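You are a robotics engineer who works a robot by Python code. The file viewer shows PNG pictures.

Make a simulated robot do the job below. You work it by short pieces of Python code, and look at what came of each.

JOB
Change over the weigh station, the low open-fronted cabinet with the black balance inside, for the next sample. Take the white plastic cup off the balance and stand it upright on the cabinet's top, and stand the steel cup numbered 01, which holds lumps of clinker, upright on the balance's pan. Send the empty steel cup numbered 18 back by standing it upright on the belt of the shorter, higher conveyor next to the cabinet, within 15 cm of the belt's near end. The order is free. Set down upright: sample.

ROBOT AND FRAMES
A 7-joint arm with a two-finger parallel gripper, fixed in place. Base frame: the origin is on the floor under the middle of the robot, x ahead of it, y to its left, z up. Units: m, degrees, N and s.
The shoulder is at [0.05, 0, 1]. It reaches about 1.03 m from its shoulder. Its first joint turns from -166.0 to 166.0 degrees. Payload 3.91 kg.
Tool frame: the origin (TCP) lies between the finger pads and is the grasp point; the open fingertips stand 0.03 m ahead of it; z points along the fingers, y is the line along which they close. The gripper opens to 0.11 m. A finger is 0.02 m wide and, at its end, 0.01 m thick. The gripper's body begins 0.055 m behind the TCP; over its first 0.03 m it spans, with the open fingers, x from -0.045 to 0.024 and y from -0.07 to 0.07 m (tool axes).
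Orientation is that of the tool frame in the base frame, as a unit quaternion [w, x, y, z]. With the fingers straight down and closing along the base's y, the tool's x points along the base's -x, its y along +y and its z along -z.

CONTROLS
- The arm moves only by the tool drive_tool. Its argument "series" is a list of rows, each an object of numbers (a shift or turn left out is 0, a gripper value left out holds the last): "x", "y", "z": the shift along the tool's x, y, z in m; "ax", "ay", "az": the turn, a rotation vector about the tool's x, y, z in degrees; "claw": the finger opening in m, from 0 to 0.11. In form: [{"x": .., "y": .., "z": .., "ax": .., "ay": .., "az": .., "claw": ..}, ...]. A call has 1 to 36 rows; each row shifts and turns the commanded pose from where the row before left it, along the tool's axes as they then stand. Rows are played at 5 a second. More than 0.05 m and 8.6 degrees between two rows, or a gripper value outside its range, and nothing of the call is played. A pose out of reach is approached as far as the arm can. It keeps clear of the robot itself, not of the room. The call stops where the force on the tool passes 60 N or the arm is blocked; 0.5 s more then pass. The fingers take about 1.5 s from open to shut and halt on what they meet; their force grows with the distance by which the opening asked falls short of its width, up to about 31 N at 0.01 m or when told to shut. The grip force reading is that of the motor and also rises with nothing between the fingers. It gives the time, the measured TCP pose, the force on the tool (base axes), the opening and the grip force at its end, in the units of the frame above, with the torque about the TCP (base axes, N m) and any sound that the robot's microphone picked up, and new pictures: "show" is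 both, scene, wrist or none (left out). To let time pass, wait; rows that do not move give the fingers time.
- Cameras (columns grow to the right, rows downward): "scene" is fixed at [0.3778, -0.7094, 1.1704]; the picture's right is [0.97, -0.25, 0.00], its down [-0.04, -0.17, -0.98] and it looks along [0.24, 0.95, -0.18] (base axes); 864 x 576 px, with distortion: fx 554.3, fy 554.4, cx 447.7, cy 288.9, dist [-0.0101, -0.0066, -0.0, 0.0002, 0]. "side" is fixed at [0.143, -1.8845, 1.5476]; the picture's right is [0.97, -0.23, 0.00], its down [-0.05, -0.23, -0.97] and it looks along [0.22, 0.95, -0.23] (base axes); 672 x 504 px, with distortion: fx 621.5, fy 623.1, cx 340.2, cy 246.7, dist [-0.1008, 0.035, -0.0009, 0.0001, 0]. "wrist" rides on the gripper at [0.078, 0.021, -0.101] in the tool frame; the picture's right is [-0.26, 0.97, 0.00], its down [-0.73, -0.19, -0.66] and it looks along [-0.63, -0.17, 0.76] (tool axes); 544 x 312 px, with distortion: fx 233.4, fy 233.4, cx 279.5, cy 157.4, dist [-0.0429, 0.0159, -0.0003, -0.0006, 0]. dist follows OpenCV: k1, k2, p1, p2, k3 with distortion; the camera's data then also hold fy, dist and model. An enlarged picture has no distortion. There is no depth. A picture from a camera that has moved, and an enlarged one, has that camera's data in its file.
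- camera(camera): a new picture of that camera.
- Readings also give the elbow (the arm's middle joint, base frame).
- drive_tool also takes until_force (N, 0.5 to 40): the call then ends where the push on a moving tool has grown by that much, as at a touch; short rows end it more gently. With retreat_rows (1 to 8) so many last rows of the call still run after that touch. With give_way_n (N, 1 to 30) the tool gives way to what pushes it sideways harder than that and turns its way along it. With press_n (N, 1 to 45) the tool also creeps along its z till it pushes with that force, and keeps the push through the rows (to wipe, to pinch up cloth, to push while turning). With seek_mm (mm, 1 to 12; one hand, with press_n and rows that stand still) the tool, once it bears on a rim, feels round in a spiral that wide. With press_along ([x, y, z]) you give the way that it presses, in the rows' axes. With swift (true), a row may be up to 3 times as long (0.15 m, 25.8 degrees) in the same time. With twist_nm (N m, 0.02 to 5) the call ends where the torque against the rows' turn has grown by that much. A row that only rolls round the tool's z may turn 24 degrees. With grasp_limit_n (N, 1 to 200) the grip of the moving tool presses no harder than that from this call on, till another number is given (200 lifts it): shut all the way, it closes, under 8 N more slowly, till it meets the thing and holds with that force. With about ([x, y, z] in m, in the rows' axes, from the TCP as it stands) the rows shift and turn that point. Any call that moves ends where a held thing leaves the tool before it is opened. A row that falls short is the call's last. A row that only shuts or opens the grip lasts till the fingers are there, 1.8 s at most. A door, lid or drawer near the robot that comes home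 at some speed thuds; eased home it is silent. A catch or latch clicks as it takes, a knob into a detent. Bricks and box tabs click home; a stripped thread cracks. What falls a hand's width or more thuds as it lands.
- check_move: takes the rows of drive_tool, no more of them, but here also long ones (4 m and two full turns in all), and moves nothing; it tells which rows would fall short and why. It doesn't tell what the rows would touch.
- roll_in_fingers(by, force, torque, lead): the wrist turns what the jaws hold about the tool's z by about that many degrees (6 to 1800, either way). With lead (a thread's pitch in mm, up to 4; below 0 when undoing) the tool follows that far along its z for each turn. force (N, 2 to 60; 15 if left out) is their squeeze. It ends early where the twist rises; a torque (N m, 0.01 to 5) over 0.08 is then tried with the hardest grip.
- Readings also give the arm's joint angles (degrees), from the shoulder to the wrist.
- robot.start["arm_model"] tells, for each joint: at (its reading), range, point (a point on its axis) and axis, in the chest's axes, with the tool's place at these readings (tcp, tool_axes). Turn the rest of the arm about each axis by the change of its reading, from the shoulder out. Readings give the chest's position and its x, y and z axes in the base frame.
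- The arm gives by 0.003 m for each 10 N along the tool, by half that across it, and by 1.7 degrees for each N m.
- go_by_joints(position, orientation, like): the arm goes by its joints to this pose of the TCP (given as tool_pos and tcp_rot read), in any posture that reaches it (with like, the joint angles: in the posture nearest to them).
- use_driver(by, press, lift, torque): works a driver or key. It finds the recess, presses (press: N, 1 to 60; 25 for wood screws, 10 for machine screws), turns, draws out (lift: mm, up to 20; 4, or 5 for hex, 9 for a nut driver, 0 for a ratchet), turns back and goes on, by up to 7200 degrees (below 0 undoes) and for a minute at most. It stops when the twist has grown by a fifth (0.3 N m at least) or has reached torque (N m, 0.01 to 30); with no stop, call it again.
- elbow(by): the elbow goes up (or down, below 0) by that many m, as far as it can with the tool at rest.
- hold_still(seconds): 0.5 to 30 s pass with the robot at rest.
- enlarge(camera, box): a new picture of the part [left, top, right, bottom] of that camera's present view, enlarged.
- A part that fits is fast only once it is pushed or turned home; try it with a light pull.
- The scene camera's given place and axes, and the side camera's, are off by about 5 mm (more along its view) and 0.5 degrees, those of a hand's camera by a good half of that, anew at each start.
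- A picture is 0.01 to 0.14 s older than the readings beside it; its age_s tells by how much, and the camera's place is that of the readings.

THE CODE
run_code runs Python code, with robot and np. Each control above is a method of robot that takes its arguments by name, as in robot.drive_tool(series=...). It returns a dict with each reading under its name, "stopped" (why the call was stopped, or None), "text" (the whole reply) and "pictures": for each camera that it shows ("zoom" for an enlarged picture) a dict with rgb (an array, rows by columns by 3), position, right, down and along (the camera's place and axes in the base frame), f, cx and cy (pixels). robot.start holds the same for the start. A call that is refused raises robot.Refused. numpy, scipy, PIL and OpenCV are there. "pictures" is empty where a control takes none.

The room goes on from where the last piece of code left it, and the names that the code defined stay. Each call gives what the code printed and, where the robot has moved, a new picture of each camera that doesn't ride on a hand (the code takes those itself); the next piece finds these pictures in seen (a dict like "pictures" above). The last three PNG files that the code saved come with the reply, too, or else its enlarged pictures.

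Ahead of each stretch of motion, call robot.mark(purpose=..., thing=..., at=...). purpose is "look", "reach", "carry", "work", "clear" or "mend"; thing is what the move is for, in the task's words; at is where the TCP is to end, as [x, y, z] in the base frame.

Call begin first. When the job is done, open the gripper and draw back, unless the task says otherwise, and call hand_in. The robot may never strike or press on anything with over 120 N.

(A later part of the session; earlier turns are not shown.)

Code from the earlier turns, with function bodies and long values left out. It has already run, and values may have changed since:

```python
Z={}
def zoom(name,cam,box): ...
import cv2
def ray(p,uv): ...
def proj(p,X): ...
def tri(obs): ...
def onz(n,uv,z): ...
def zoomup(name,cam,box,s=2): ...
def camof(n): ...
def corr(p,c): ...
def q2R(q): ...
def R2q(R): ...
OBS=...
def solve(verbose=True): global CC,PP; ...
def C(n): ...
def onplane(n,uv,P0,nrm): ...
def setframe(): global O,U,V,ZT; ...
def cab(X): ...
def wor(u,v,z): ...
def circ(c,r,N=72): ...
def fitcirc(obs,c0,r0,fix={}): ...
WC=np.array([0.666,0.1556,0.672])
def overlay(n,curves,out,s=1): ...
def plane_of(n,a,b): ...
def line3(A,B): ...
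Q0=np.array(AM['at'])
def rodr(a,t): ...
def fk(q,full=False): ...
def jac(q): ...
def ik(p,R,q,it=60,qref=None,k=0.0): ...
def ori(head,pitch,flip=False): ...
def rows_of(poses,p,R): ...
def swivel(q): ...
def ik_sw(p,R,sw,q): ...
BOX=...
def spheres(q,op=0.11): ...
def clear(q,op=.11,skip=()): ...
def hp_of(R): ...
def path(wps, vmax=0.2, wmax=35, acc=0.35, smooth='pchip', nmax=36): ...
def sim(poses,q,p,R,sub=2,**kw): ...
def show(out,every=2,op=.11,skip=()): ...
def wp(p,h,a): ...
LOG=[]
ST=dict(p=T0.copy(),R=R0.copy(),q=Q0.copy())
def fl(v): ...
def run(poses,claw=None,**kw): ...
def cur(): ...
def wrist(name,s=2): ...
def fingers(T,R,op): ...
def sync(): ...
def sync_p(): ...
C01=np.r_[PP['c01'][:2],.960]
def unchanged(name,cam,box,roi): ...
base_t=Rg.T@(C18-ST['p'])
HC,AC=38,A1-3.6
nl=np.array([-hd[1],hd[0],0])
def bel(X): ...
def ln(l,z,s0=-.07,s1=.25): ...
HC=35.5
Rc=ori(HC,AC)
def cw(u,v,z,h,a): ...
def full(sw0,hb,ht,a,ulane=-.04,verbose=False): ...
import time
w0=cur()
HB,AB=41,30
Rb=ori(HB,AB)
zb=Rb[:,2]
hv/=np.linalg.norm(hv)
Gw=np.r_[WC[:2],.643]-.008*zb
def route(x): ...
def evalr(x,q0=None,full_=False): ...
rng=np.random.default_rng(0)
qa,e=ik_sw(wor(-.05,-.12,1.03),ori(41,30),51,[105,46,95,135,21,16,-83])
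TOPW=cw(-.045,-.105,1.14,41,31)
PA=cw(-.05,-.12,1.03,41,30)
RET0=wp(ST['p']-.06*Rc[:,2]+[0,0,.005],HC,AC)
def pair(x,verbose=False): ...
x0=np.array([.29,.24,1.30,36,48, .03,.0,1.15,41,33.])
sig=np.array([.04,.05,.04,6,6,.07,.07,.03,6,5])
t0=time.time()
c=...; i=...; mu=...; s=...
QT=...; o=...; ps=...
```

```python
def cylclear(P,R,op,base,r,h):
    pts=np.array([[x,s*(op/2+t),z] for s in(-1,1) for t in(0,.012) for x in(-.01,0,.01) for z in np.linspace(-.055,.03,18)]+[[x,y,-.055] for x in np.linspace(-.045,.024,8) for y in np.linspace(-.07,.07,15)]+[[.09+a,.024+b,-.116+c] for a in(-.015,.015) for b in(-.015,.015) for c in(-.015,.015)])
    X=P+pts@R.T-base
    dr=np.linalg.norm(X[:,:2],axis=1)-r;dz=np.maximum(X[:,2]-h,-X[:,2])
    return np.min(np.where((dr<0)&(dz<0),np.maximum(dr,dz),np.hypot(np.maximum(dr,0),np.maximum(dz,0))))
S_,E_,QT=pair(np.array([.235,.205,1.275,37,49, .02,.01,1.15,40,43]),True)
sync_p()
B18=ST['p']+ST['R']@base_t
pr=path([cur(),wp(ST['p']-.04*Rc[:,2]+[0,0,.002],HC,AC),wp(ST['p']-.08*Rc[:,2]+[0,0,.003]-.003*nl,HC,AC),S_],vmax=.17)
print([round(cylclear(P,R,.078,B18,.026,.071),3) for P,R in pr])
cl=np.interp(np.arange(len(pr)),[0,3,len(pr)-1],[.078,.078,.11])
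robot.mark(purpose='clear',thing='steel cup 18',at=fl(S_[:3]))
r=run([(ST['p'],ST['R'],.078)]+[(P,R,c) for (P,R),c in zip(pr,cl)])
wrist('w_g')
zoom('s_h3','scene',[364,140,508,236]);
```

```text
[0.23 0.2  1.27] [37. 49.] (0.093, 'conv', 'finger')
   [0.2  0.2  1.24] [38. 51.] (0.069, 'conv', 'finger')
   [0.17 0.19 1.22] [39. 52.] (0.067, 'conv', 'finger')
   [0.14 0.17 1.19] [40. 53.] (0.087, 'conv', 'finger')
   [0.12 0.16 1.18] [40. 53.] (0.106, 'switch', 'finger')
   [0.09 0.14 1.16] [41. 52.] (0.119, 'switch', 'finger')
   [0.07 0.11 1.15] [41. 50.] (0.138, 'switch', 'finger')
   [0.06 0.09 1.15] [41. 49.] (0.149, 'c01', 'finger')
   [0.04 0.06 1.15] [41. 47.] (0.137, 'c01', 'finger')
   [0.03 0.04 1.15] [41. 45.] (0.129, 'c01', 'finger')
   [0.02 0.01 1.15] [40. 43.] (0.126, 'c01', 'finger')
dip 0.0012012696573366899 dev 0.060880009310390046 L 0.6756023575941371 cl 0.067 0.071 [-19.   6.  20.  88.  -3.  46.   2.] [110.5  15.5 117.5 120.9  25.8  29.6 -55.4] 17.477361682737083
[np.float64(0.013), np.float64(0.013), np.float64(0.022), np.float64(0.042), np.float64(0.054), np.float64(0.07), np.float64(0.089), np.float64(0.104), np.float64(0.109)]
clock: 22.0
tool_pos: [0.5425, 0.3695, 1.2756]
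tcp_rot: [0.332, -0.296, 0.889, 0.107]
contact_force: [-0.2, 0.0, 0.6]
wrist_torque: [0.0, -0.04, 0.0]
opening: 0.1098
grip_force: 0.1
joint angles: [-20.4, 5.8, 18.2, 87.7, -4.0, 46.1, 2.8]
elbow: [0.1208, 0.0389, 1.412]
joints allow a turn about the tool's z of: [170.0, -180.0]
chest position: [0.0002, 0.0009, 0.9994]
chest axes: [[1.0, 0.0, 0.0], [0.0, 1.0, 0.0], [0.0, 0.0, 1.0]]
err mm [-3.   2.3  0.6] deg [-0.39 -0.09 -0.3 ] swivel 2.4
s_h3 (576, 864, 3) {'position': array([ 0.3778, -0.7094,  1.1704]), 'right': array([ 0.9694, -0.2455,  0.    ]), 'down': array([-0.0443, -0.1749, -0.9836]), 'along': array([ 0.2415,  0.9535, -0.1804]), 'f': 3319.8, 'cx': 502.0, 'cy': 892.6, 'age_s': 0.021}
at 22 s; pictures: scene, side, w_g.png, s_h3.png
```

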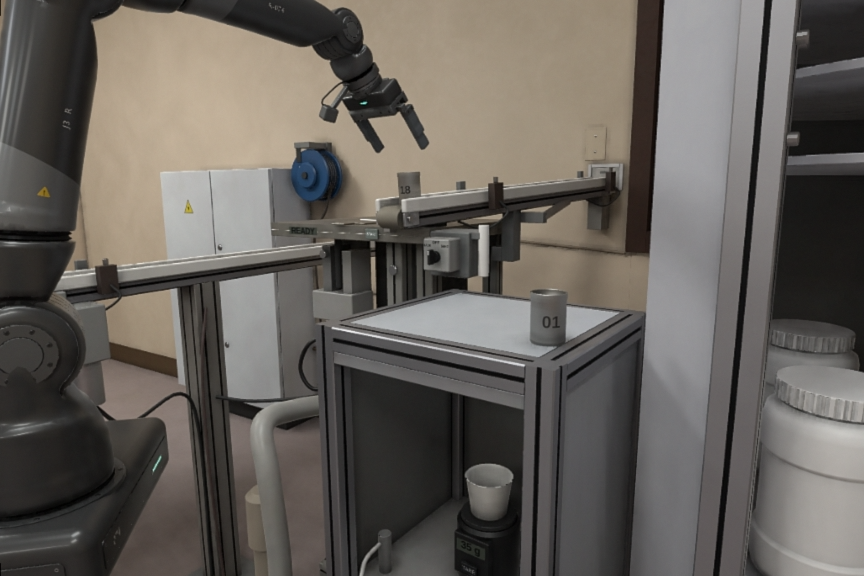

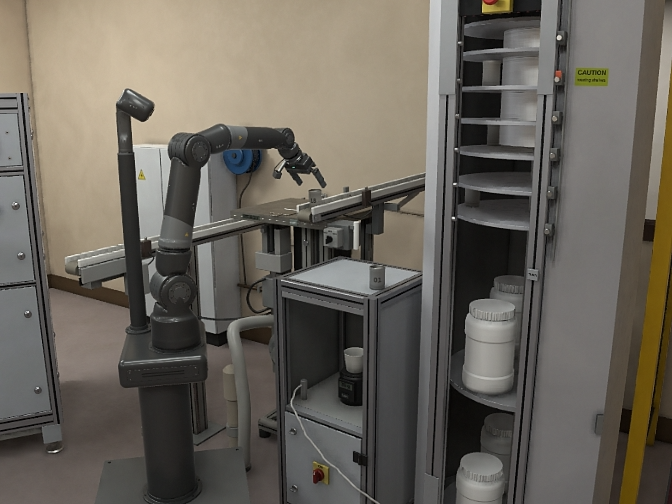

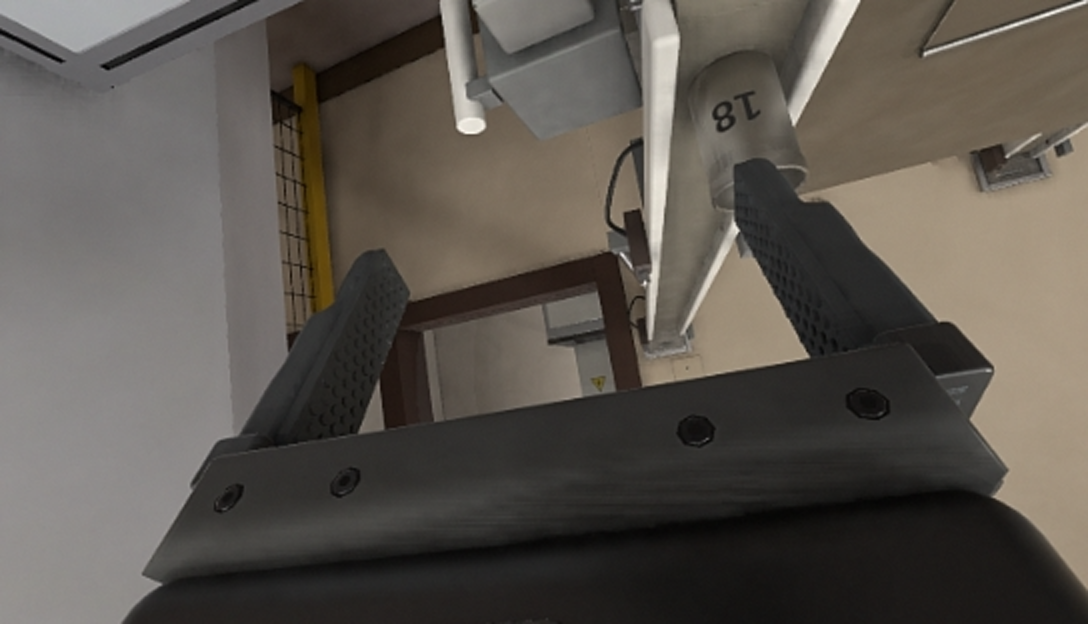

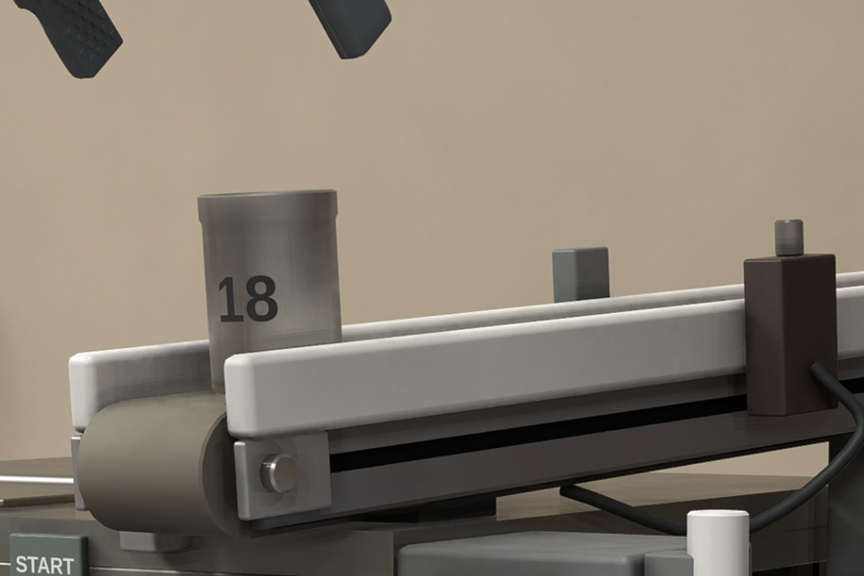

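```python
robot.mark(purpose='reach',thing='white plastic cup',at=fl(Gw))
r=robot.go_by_joints(position=fl(E_[:3]),orientation=R2q(ori(*E_[3:])),like=[float(a) for a in QT])
print(r['text'])
ST['r']=r;ST['q']=np.array(r['joint angles'],float);sync()
print(swivel(ST['q']),hp_of(ST['R']),cab(ST['p']))
wrist('w_h')
overlay('w_h',[circ(C01+[0,0,.071],.026),circ(C01,.0245),np.array([PP[k] for k in('FL','BL','BR','FR')])],'o1.png')
```

```text
clock: 27.9
tool_pos: [0.5385, 0.0775, 1.1488]
tcp_rot: [0.376, -0.313, 0.861, 0.138]
contact_force: [1.0, 0.5, -0.4]
wrist_torque: [-0.05, 0.0, 0.02]
opening: 0.1098
grip_force: 0.1
joint angles: [111.8, 14.9, 118.3, 120.9, 27.7, 29.9, -57.0]
elbow: [0.0468, -0.0971, 1.4133]
chest position: [0.0002, 0.0009, 0.9994]
chest axes: [[1.0, 0.0, -0.0001], [0.0, 1.0, 0.0], [0.0001, 0.0, 1.0]]
16.614991890050668 (np.float64(40.01215428403675), np.float64(42.77083502870808)) [0.0209 0.0096 1.1488]
at 28 s; pictures: scene, side, w_h.png, o1.png
```

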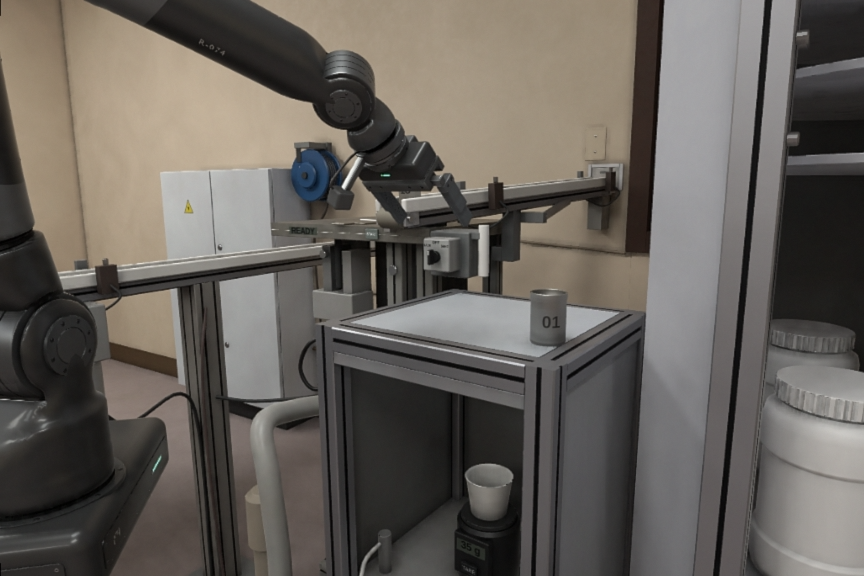

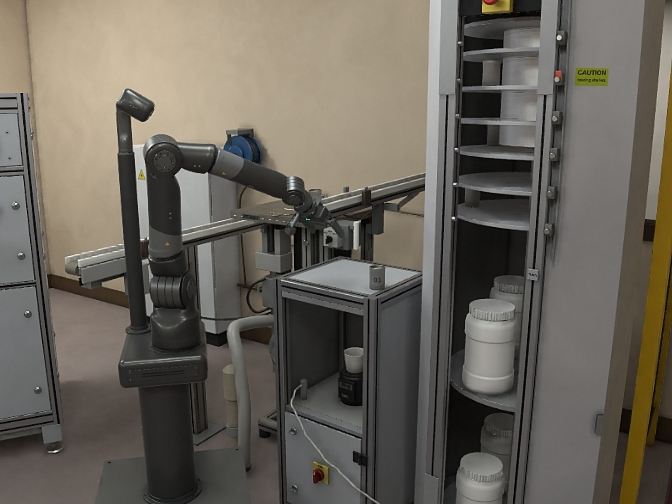

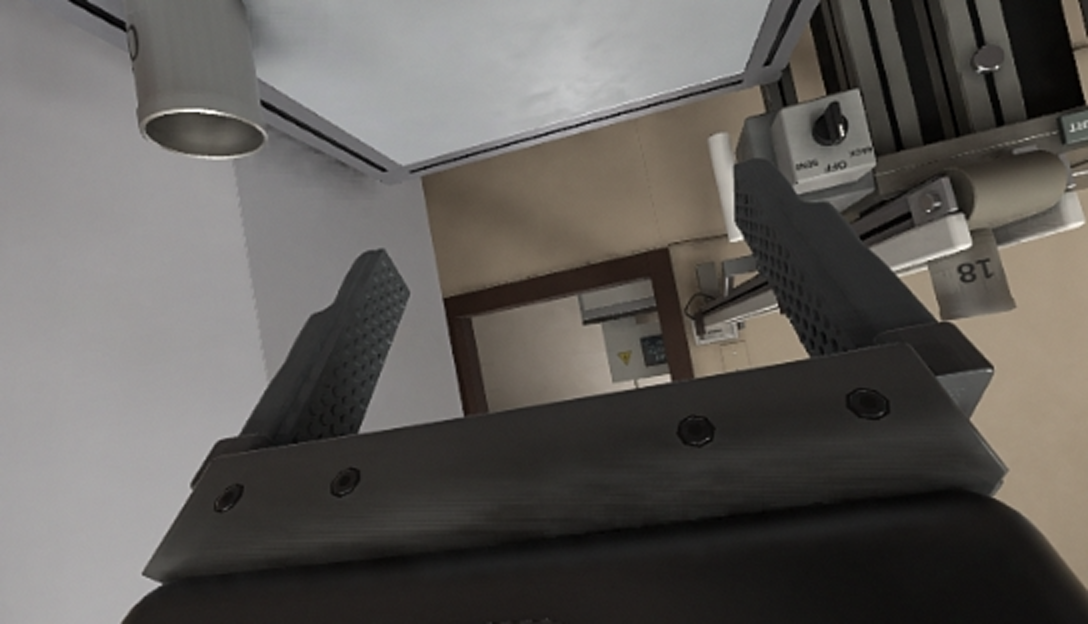

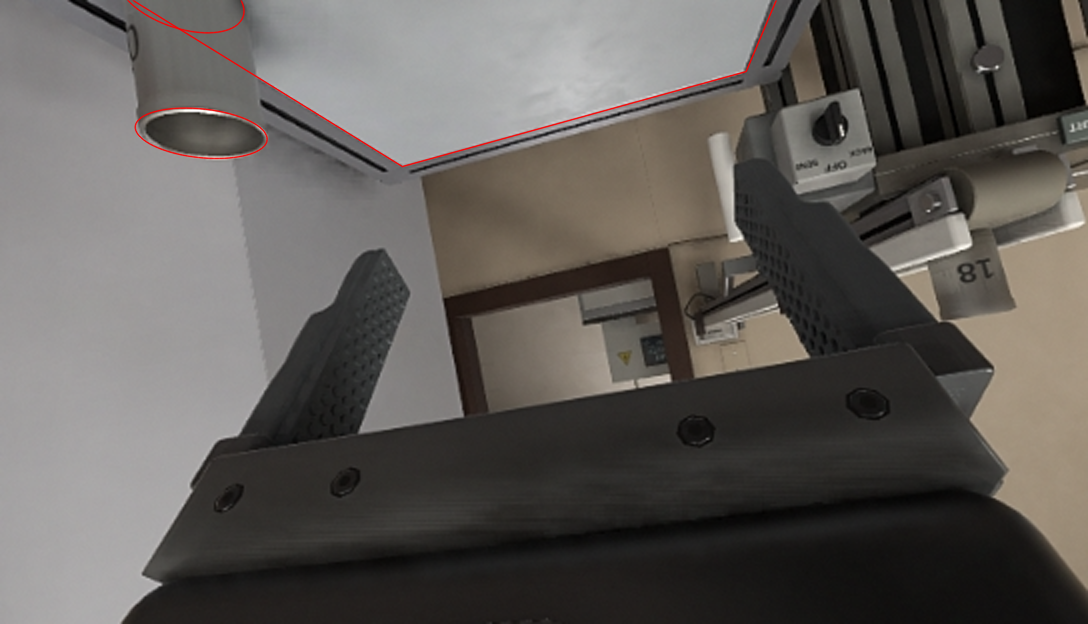

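```python
PREW=Gw-.135*hv+[0,0,.025]
ps=path([cur(),cw(-.048,-.115,1.03,41,30),cw(-.045,-.12,.87,41,30),cw(-.015,-.07,.73,41,30),wp(PREW,41,30)],vmax=.18)
o=sim(ps,ST['q'],ST['p'],ST['R']);show(o,3)
ck=robot.check_move(series=rows_of(ps,ST['p'],ST['R']))['text'];print(ck)
assert ck.startswith('every') and min(clear(q)[0] for q,e in o)>.035
assert unchanged('s_bal','scene',[400,430,580,576],(330,125,530,360))
r=run(ps)
print(clear(ST['q']))
wrist('w_i')
overlay('w_i',[circ(WC,.0428),circ(np.r_[WC[:2],.603],.032),circ(np.r_[WC[:2],.6015],.0495)],'o1.png')
```

```text
0 [112.  16. 118. 122.  28.  29. -58.] sw 18 e 0.0 (0.115, 'c01', 'finger')
3 [109.  31. 108. 130.  27.  22. -71.] sw 35 e 0.0 (0.105, 'c01', 'finger')
6 [104.  47.  95. 137.  21.  13. -83.] sw 50 e 0.0 (0.063, 'top', 'finger')
9 [ 96.  59.  80. 141.  15.   2. -92.] sw 57 e 0.0 (0.046, 'top', 'finger')
12 [ 88.  73.  66. 140.   7.  -8. -99.] sw 64 e 0.0 (0.072, 'right', 'finger')
15 [  79.   87.   58.  136.    1.  -18. -104.] sw 72 e 0.0 (0.082, 'right', 'finger')
18 [  68.   95.   57.  127.   -0.  -23. -104.] sw 78 e 0.0 (0.072, 'bal', 'finger')
19 [  67.   95.   58.  126.    0.  -23. -104.] sw 78 e 0.0 (0.066, 'bal', 'finger')
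every row is in reach
picture change 8.016651
Traceback (most recent call last):
  File "code37", line 7, in <module>
    assert unchanged('s_bal','scene',[400,430,580,576],(330,125,530,360))
           ~~~~~~~~~^^^^^^^^^^^^^^^^^^^^^^^^^^^^^^^^^^^^^^^^^^^^^^^^^^^^^
AssertionError
at 28 s; pictures: scene, side, 069_zoom.png
```

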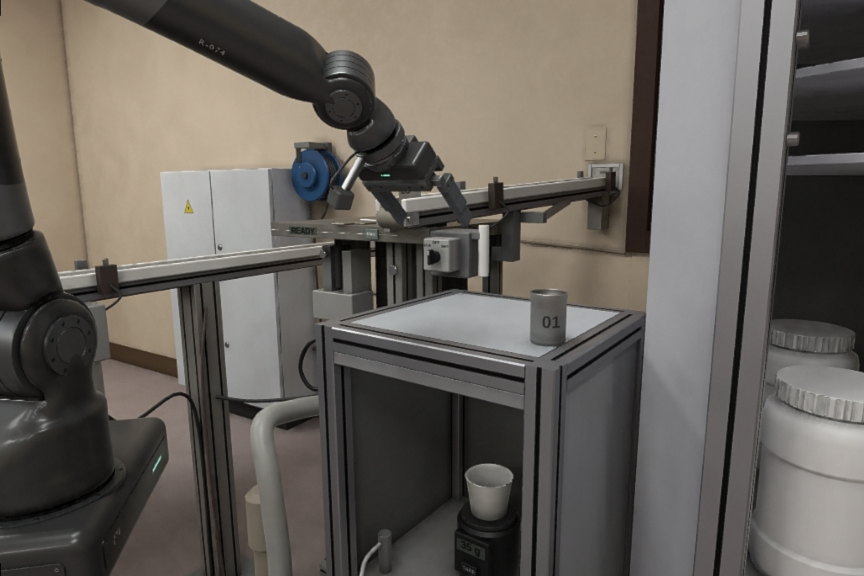

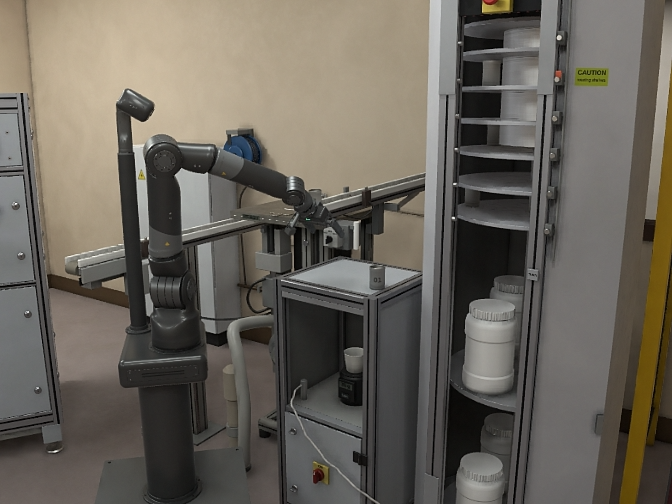

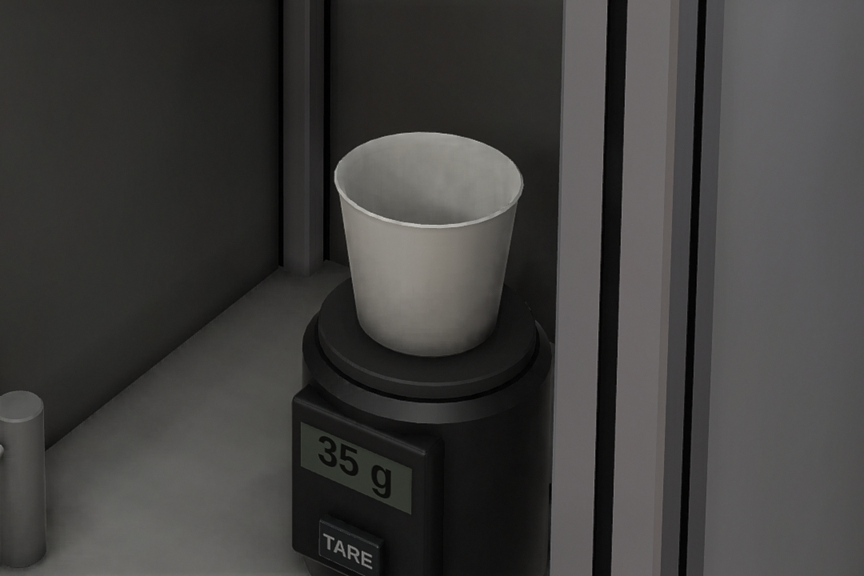

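```python
def shift_of(a,b,roi):
    g=lambda x:cv2.cvtColor(x,cv2.COLOR_RGB2GRAY).astype(np.float32)
    m=cv2.matchTemplate(g(a),g(b)[roi[1]:roi[3],roi[0]:roi[2]],cv2.TM_CCOEFF_NORMED);_,v,_,l=cv2.minMaxLoc(m)
    return (l[0]-roi[0],l[1]-roi[1]),v
def unchanged(name,cam,box,roi):
    p=robot.enlarge(camera=cam,box=box)['pictures']['zoom'];im=p['rgb']
    if im.shape!=Z[name]['rgb'].shape: im=cv2.resize(im,Z[name]['rgb'].shape[1::-1],interpolation=cv2.INTER_CUBIC)
    s,v=shift_of(im,Z[name]['rgb'],roi);print('shift',s,round(v,3));return max(map(abs,s))<=2 and v>.9
assert unchanged('s_bal','scene',[400,430,580,576],(330,125,530,360))
r=run(ps)
print(clear(ST['q']))
wrist('w_i')
overlay('w_i',[circ(WC,.0428),circ(np.r_[WC[:2],.603],.032),circ(np.r_[WC[:2],.6015],.0495)],'o1.png')
```

```text
shift (0, 0) 1.0
clock: 32.4
tool_pos: [0.5588, 0.0605, 0.6728]
tcp_rot: [0.466, -0.305, 0.812, 0.173]
contact_force: [-0.5, 0.8, -0.9]
wrist_torque: [0.01, 0.01, -0.01]
opening: 0.1098
grip_force: 0.0
joint angles: [67.2, 94.5, 57.5, 126.5, 0.5, -23.4, -104.0]
elbow: [0.2408, -0.3716, 0.9428]
joints allow a turn about the tool's z of: [330.0, -250.0]
chest position: [0.0002, 0.0009, 0.9994]
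chest axes: [[1.0, 0.0, -0.0001], [0.0, 1.0, 0.0], [0.0001, 0.0, 1.0]]
err mm [-0.1 -2.   0.8] deg [-0.39  0.15  0.06] swivel 77.2
(0.068, 'bal', 'finger')
at 32 s; pictures: scene, side, w_i.png, o1.png
```

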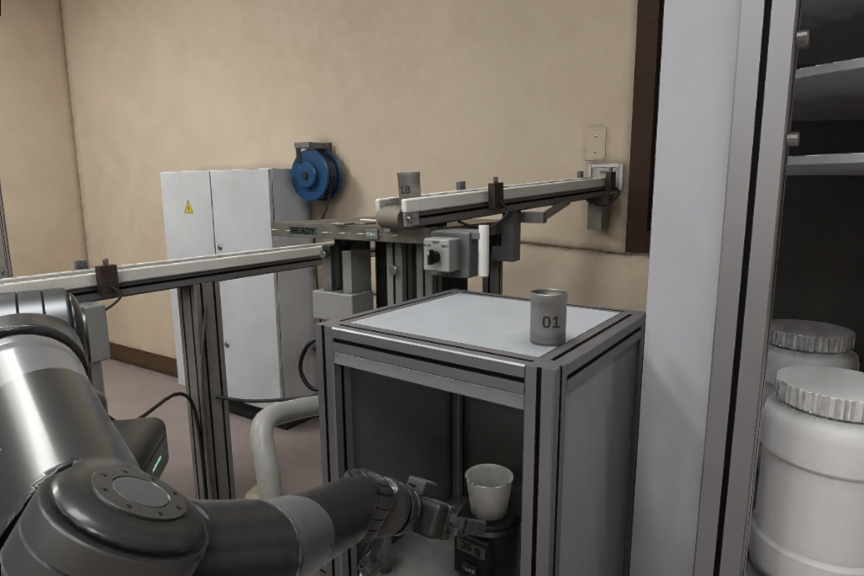

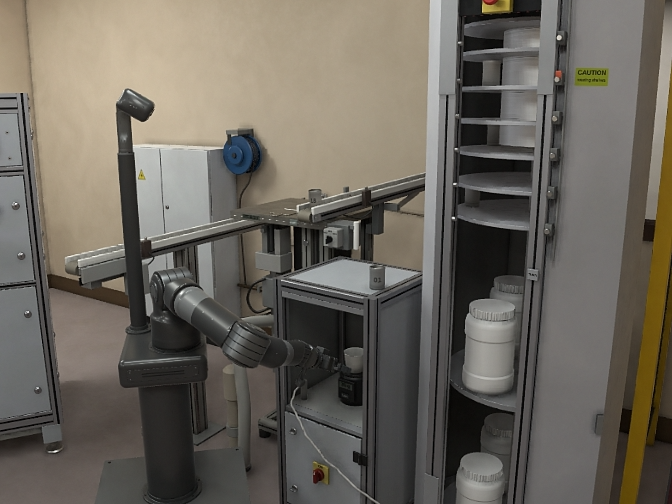

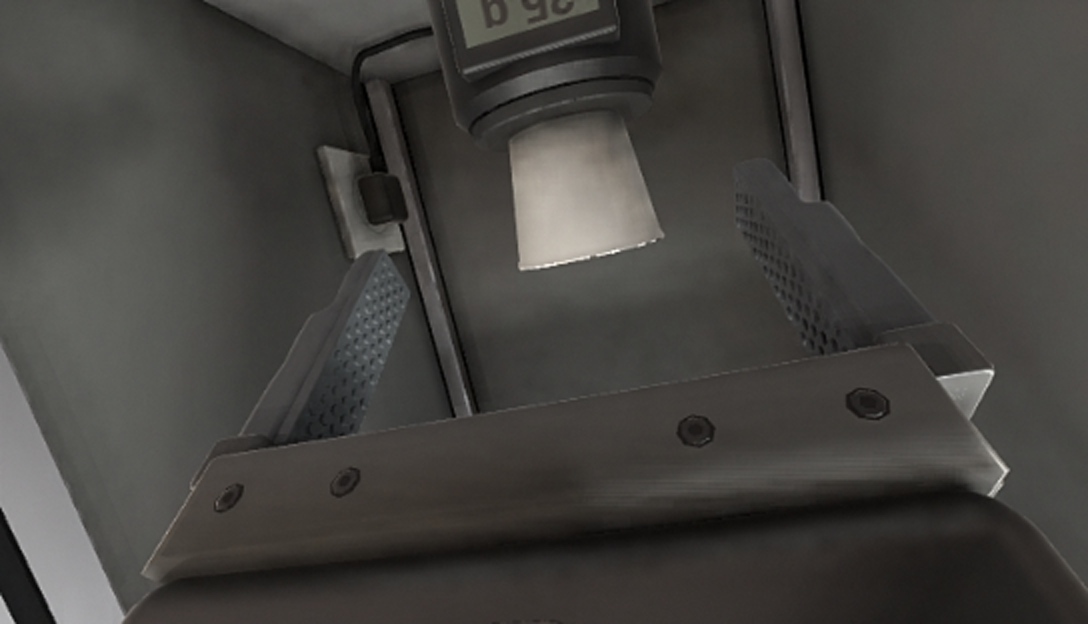

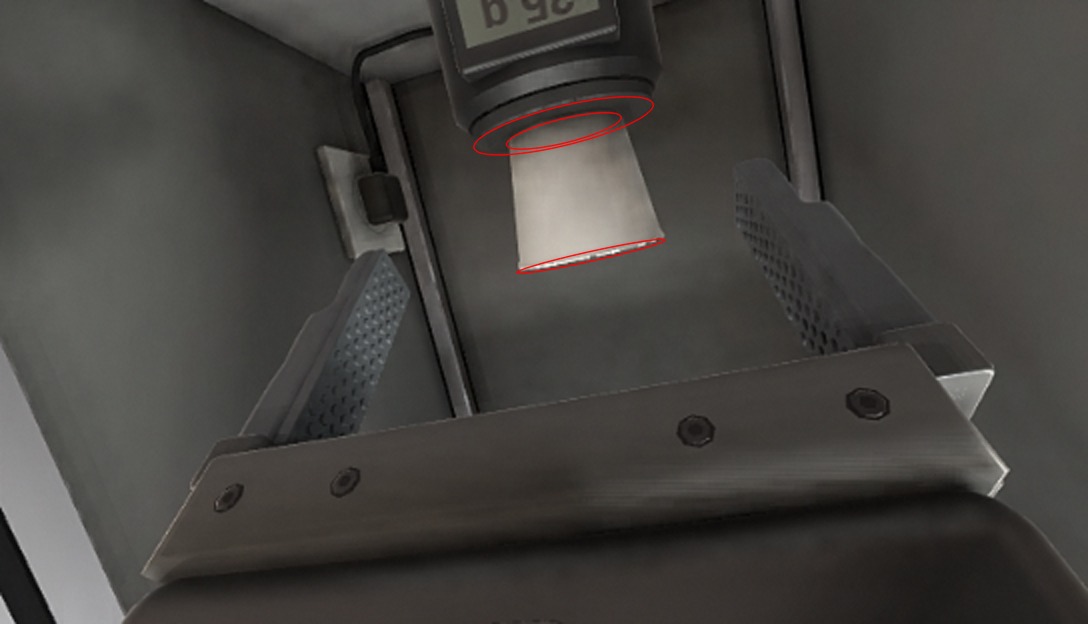

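```python
zoomup('w_i2','wrist',[210,0,370,150])
zoom('s_bal2','scene',[400,430,580,576])
print(shift_of(Z['s_bal2']['rgb'],Z['s_bal']['rgb'],(380,125,530,250)))
OBS['wcup']=[('s_bal',(429,180),2),('d_cup',(326,101),4),('w_i',(591.5,253),1.5)]
OBS['dTR'].append(('w_i',(467,49),1.5));OBS['dTL'].append(('w_i',(599,8),1.5))
OBS['BR'].append(('w_h',(401,166),1.5));OBS['BL'].append(('w_h',(744,72),1.5));OBS['c01'].append(('w_h',(203,133),1.5))
solve();setframe()
print(fitcirc([('s_bal',[(334.5,178),(523.5,184),(425,131.5),(430,229),(360,144),(498,153),(360,211),(500,214)])],PP['wcup'],.042,fix={2:PP['wcup'][2]}))
print('pan',fitcirc([('s_bal',[(319,322),(425,384),(537,333),(350,365),(500,371),(335,290)])],[.666,.1556,.6],.052,fix={2:PP['wcup'][2]-.070}))
```

```text
s_bal2 (576, 864, 3) {'position': array([ 0.3778, -0.7094,  1.1704]), 'right': array([ 0.9694, -0.2455,  0.    ]), 'down': array([-0.0443, -0.1749, -0.9836]), 'along': array([ 0.2415,  0.9535, -0.1804]), 'f': 2171.4, 'cx': 265.7, 'cy': -553.0, 'age_s': 0.04}
((0, 0), 0.9851450324058533)
cost 28.34459733547785 [('KNw_a', array([-2. ,  1.4]))]
[ 0.53 -0.2  -0.04] [-2.   3.4 -3.9]
[ 0.55  0.06 -0.06] [-5.4  2.1  0.4]
[-0.41  0.16 -0.04] [ 2.2 -1.2  4.7]
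dw,dT [ 0.0004 -0.0014  0.0005 -0.0011]
FL [0.4334 0.184  0.959 ] [0.8 1.4 0.8]
FR [ 0.6562 -0.073   0.9589] [1.1 1.  0.8]
BR [0.8985 0.1371 0.959 ] [1.4 1.5 0.8]
BL [0.6757 0.3941 0.9591] [1.1 1.6 0.7]
c01 [ 0.6968 -0.0084  1.0304] [0.8 0.8 0.5]
c18 [0.575  0.1884 1.0304] [0.8 0.7 0.5]
wcup [0.6678 0.1581 0.6706] [1.4 1.4 0.7]
dTL [0.6042 0.1411 0.5702] [1.3 1.4 0.8]
dTR [0.6424 0.0974 0.5703] [1.4 1.1 0.8]
dBR [0.6424 0.0978 0.5483] [1.9 4.4 3. ]
dBL [0.6044 0.1415 0.5483] [1.7 4.6 3. ]
cyl [0.4848 0.2024 0.5585] [1.4 4.2 2.6]
swc [0.6555 0.4031 1.0703] [1.  1.6 0.6]
knob [0.6113 0.4026 1.045 ] [0.9 1.6 0.6]
tube [0.7366 0.4198 1.0985] [1.2 1.8 0.7]
stTL [0.5056 0.6192 1.0823] [ 1.7 11.   1.4]
stBR [0.5315 0.5977 1.0584] [ 1.9 11.8  1.6]
sens [0.8318 0.6247 1.2065] [3.  8.4 1. ]
axle [0.5869 0.4576 1.1125] [1.3 3.1 0.6]
railL [0.5237 0.5251 1.153 ] [ 2.3 14.   1. ]
railR [0.5706 0.4581 1.153 ] [ 2.6 13.6  1. ]
(array([0.6682, 0.1582, 0.6706, 0.043 ]), array([-1.1,  0.6,  1.5,  0.9,  1. , -1.7, -0.2, -0.2,  0. ]))
pan (array([0.6686, 0.1569, 0.6006, 0.0497]), array([ 0.6, -1. ,  0.9,  1.5, -1.5, -1.2,  0. ]))
at 32 s; pictures: w_i2.png, s_bal2.png
```

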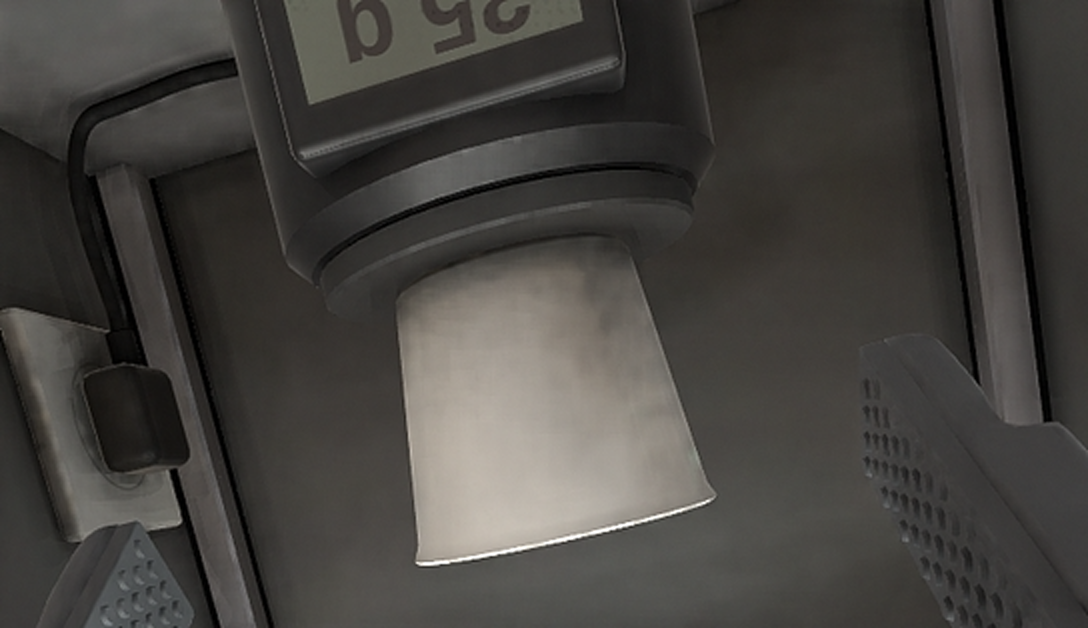

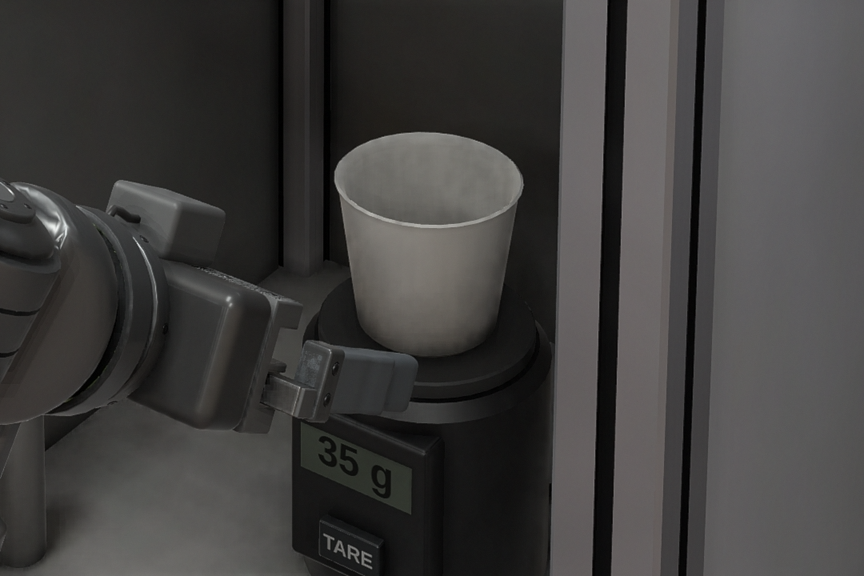

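```python
WB=np.array([.668,.158,.6006]);PAN=np.array([.6683,.1575,.6006])
assert unchanged('s_bal2','scene',[400,430,580,576],(380,125,530,250))
sync()
Gw=WB+[0,0,.042]-.009*zb
pw=path([cur(),wp(Gw-.05*hv+[0,0,.008],HB,AB),wp(Gw,HB,AB)],vmax=.10,acc=.2)
print([round(float(cylclear(P,R,.11,WB,.043,.07)),3) for P,R in pw])
o=sim(pw,ST['q'],ST['p'],ST['R']);print(o[-1][0],clear(o[-1][0],skip=('finger',)))
robot.mark(purpose='reach',thing='white plastic cup',at=fl(Gw))
r=run([(P,R,.11) for P,R in pw]+[(Gw,Rb,0.0)],grasp_limit_n=10)
wrist('w_j')
zoom('s_bal3','scene',[400,430,580,576]);
```

```text
shift (0, 0) 1.0
[0.081, 0.071, 0.057, 0.042, 0.029, 0.019, 0.013, 0.012, 0.012, 0.012]
[  48.35     99.3616   62.3296  108.9784    4.6425  -24.2741 -102.2216] (0.052, 'bal', 'body')
clock: 37.8
tool_pos: [0.6627, 0.1531, 0.6473]
tcp_rot: [0.467, -0.304, 0.811, 0.176]
contact_force: [0.6, 0.5, -0.8]
wrist_torque: [-0.03, 0.0, 0.01]
opening: 0.0792
grip_force: 8.8
joint angles: [48.5, 99.5, 62.6, 108.9, 5.4, -24.1, -103.1]
elbow: [0.3485, -0.2865, 0.9143]
joints allow a turn about the tool's z of: [320.0, -260.0]
chest position: [0.0003, 0.0009, 0.9994]
chest axes: [[1.0, 0.0, -0.0001], [0.0, 1.0, 0.0], [0.0001, 0.0, 1.0]]
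err mm [0.6 0.2 0.2] deg [0.   0.13 0.15] swivel 80.7
s_bal3 (576, 864, 3) {'position': array([ 0.3778, -0.7094,  1.1704]), 'right': array([ 0.9694, -0.2455,  0.    ]), 'down': array([-0.0443, -0.1749, -0.9836]), 'along': array([ 0.2415,  0.9535, -0.1804]), 'f': 2171.4, 'cx': 265.7, 'cy': -553.0, 'age_s': 0.025}
at 38 s; pictures: scene, side, w_j.png, s_bal3.png
```

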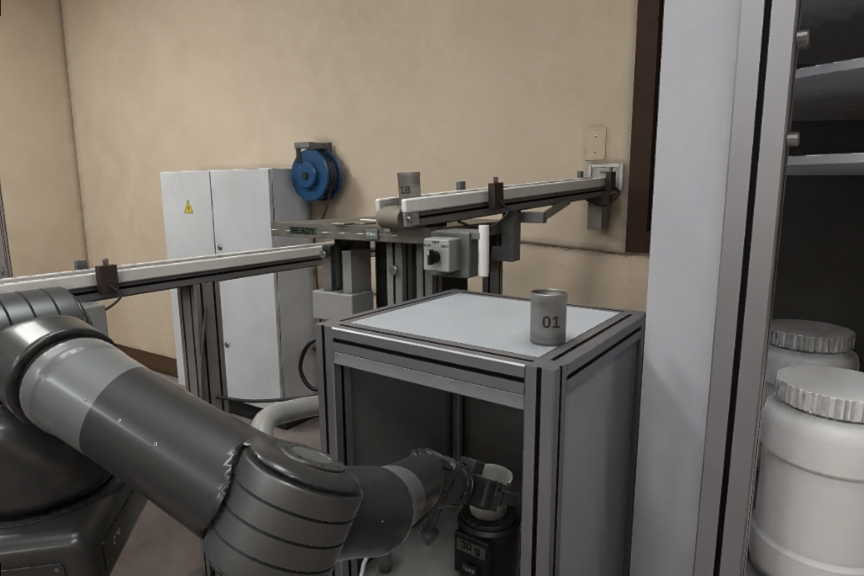

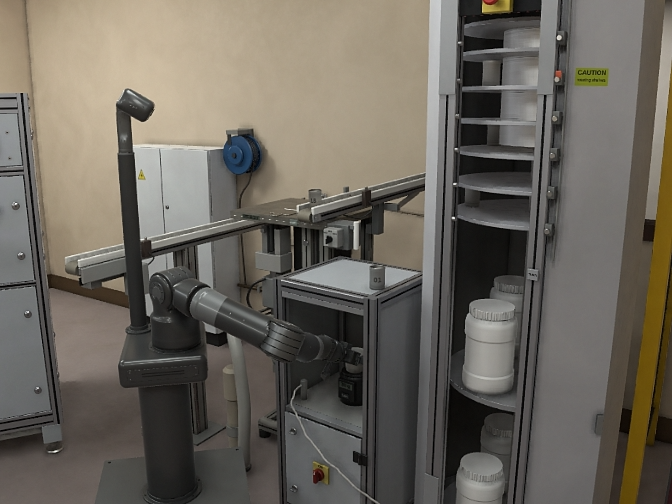

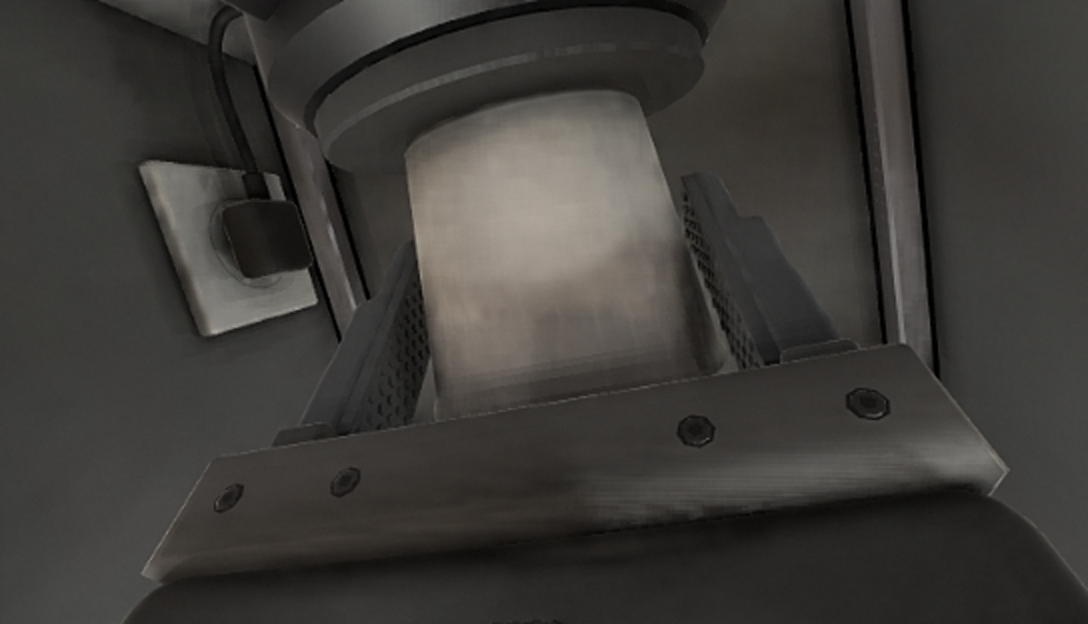

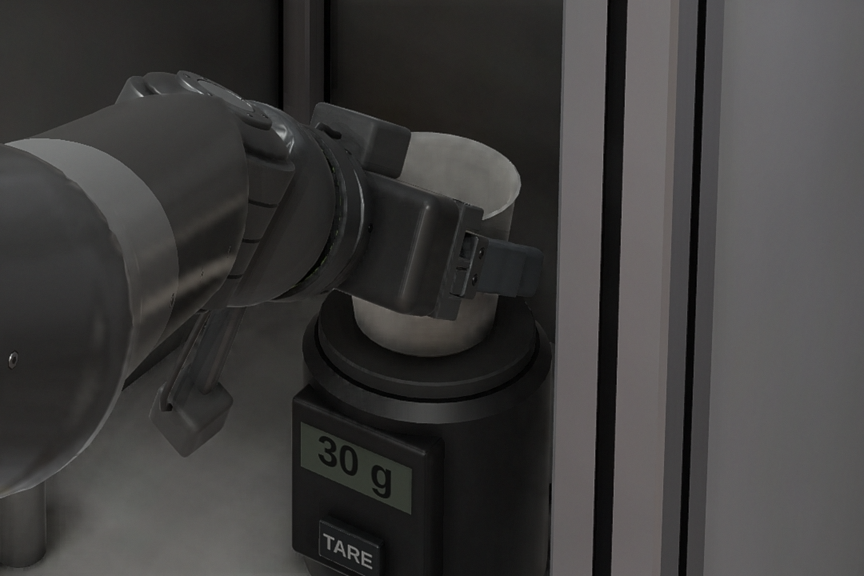

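```python
sync()
wb_t=ST['R'].T@(WB-ST['p']);print(wb_t)
def heldclear(P,R,bt,r,h,skip=()):
    b=P+R@bt;X=cab(np.vstack([circ(b+[0,0,z],r,24) for z in np.linspace(0,h,4)]));best=(9,)
    for k,(lo,hi) in BOX.items():
        if k in skip:continue
        d=np.linalg.norm(np.maximum(0,np.maximum(np.array(lo)-X,X-np.array(hi))),axis=1).min()
        if d<best[0]:best=(round(float(d),3),k)
    return best
WT=wor(.01,.065,.9595)
PW=WT-Rb@wb_t
g=ST['p']
pc=path([cur(),wp(g+[0,0,.02]-.008*hv,HB,AB),wp(g+[0,0,.04]-.07*hv,HB,AB),cw(-.02,-.065,.735,HB,AB),cw(-.052,-.13,.86,HB,AB),cw(-.05,-.128,.99,HB,AB),cw(-.03,-.07,1.048,HB,AB),wp(PW+[0,0,.036]-.03*hv,HB,AB),wp(PW+[0,0,.012],HB,AB)],vmax=.17,acc=.25)
o=sim(pc,ST['q'],ST['p'],ST['R'])
for (P,R),(q,e) in zip(pc,o): print(cab(P).round(3),q.round(0),round(swivel(q)),clear(q,.08),heldclear(P,R,wb_t,.043,.07))
print(len(pc),robot.check_move(series=rows_of(pc,ST['p'],ST['R']))['text'])
```

```text
[0.0368 0.0001 0.0297]
[-0.003  0.152  0.652] [  49.   99.   63.  109.    6.  -24. -103.] 80 (0.027, 'bal', 'finger') (0.004, 'bal')
[-0.003  0.146  0.666] [  49.   97.   63.  111.    7.  -25. -103.] 80 (0.041, 'bal', 'finger') (0.017, 'bal')
[-0.003  0.124  0.677] [  52.   96.   63.  115.    7.  -25. -103.] 79 (0.052, 'bal', 'finger') (0.028, 'bal')
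[-0.003  0.093  0.685] [  57.   95.   62.  119.    6.  -25. -103.] 78 (0.06, 'bal', 'finger') (0.036, 'bal')
[-0.005  0.06   0.694] [  61.   93.   61.  124.    5.  -25. -103.] 78 (0.069, 'bal', 'finger') (0.045, 'bal')
[-0.006  0.028  0.702] [  66.   92.   60.  127.    4.  -24. -104.] 77 (0.085, 'bal', 'finger') (0.054, 'bal')
[-0.009 -0.005  0.71 ] [  70.   90.   60.  131.    4.  -22. -104.] 75 (0.085, 'right', 'body') (0.073, 'bal')
[-0.013 -0.036  0.72 ] [  75.   88.   59.  134.    3.  -20. -105.] 74 (0.089, 'right', 'body') (0.101, 'bal')
[-0.02  -0.065  0.735] [  80.   85.   59.  136.    3.  -17. -105.] 71 (0.09, 'right', 'finger') (0.106, 'right')
[-0.03  -0.087  0.758] [  83.   81.   61.  137.    4.  -13. -104.] 69 (0.084, 'right', 'finger') (0.101, 'right')
[-0.039 -0.106  0.785] [  87.   77.   63.  139.    6.  -10. -103.] 66 (0.082, 'right', 'finger') (0.093, 'top')
[-0.046 -0.12   0.814] [  90.   72.   66.  140.    8.   -6. -101.] 64 (0.084, 'right', 'finger') (0.069, 'top')
[-0.051 -0.129  0.846] [ 93.  68.  70. 140.  10.  -2. -99.] 62 (0.082, 'top', 'finger') (0.048, 'top')
[-0.052 -0.13   0.879] [ 95.  63.  74. 141.  13.   0. -97.] 60 (0.064, 'top', 'finger') (0.038, 'top')
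[-0.052 -0.13   0.913] [ 97.  59.  79. 141.  15.   3. -94.] 58 (0.057, 'top', 'finger') (0.038, 'top')
[-0.051 -0.129  0.946] [ 99.  55.  84. 140.  18.   6. -91.] 55 (0.056, 'top', 'finger') (0.037, 'top')
[-0.05  -0.128  0.98 ] [102.  51.  89. 140.  20.  10. -89.] 53 (0.056, 'top', 'finger') (0.036, 'top')
[-0.047 -0.12   1.011] [104.  48.  93. 138.  22.  12. -86.] 51 (0.059, 'top', 'finger') (0.028, 'top')
[-0.04  -0.098  1.035] [103.  45.  97. 137.  24.  13. -83.] 49 (0.062, 'top', 'finger') (0.029, 'top')
[-0.03  -0.07   1.048] [ 99.  42.  98. 136.  26.  11. -81.] 47 (0.065, 'top', 'finger') (0.041, 'top')
[-0.016 -0.039  1.047] [ 93.  41.  97. 135.  28.   7. -80.] 45 (0.064, 'top', 'finger') (0.041, 'top')
[-0.002 -0.009  1.046] [ 87.  41.  95. 134.  29.   3. -79.] 44 (0.063, 'top', 'finger') (0.039, 'top')
[0.009 0.022 1.043] [ 80.  40.  92. 133.  30.  -1. -78.] 43 (0.06, 'top', 'finger') (0.036, 'top')
[0.011 0.044 1.033] [ 74.  41.  89. 131.  30.  -3. -78.] 44 (0.05, 'top', 'finger') (0.026, 'top')
[0.01  0.054 1.022] [ 71.  42.  86. 131.  30.  -5. -78.] 45 (0.039, 'top', 'finger') (0.015, 'top')
[0.01  0.058 1.018] [ 70.  43.  86. 130.  29.  -6. -78.] 45 (0.035, 'top', 'finger') (0.012, 'top')
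26 every row is in reach
at 38 s; pictures: scene, side
```

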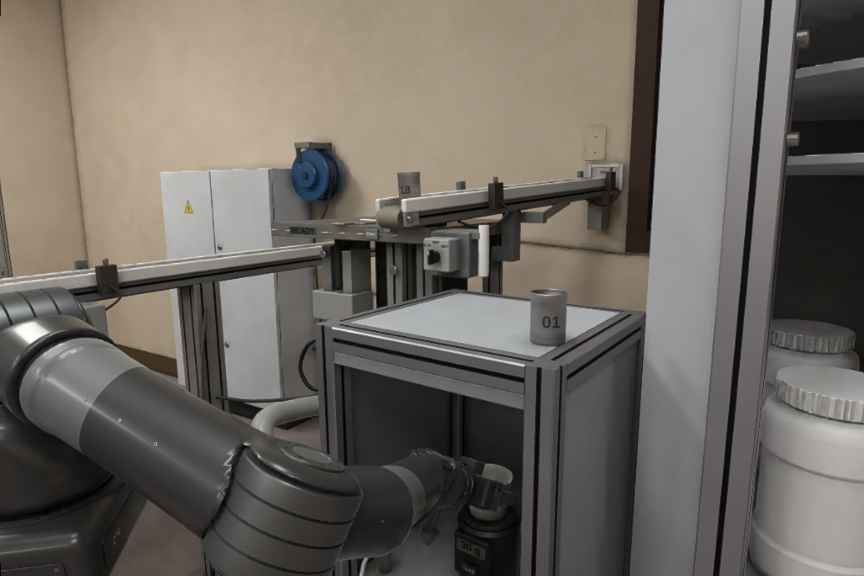

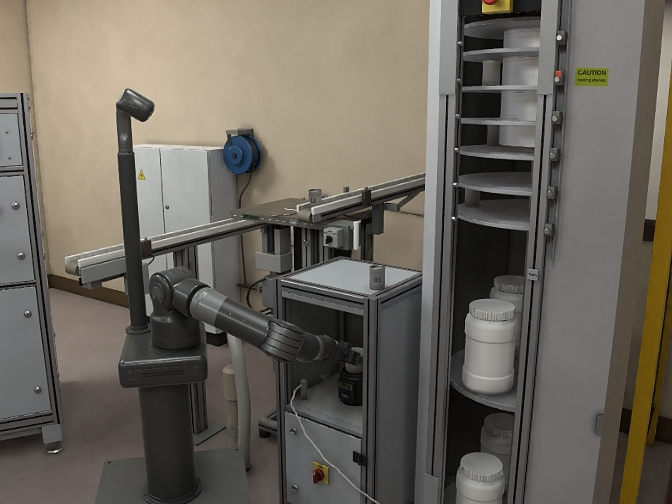

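```python
robot.mark(purpose='carry',thing='white plastic cup',at=fl(PW))
r=run(pc)
Tm=np.array(r['tool_pos']);Rm=q2R(r['tcp_rot']);b=Tm+Rm@wb_t;print(cab(b))
wrist('w_k');print(shift_of(Z['w_k']['rgb'],Z['w_j']['rgb'],(400,80,700,300)))
zoom('s_t1','scene',[380,250,596,394])
overlay('s_t1',[circ(b,.032),circ(b+[0,0,.07],.043),circ(C01+[0,0,.071],.026)],'o1.png')
```

```text
clock: 43.2
tool_pos: [0.5799, 0.0987, 1.0181]
tcp_rot: [0.47, -0.303, 0.81, 0.176]
contact_force: [-0.7, 0.4, -1.0]
wrist_torque: [0.01, 0.01, -0.01]
opening: 0.0792
grip_force: 8.7
joint angles: [70.5, 42.8, 85.8, 130.7, 27.1, -5.8, -76.1]
elbow: [0.1816, -0.2585, 1.3041]
joints allow a turn about the tool's z of: [330.0, -210.0]
chest position: [0.0003, 0.0009, 0.9994]
chest axes: [[1.0, -0.0001, -0.0001], [0.0001, 1.0, 0.0], [0.0001, 0.0, 1.0]]
err mm [-2.1 -2.  -0.1] deg [ 0.18 -0.18  0.03] swivel 45.1
[0.0098 0.0623 0.9714]
((-234, -33), 0.5534296631813049)
s_t1 (576, 864, 3) {'position': array([ 0.3778, -0.7094,  1.1704]), 'right': array([ 0.9694, -0.2455,  0.    ]), 'down': array([-0.0443, -0.1749, -0.9836]), 'along': array([ 0.2415,  0.9535, -0.1804]), 'f': 2215.4, 'cx': 270.5, 'cy': 155.4, 'age_s': 0.027}
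at 43 s; pictures: scene, side, w_k.png, s_t1.png, o1.png
```

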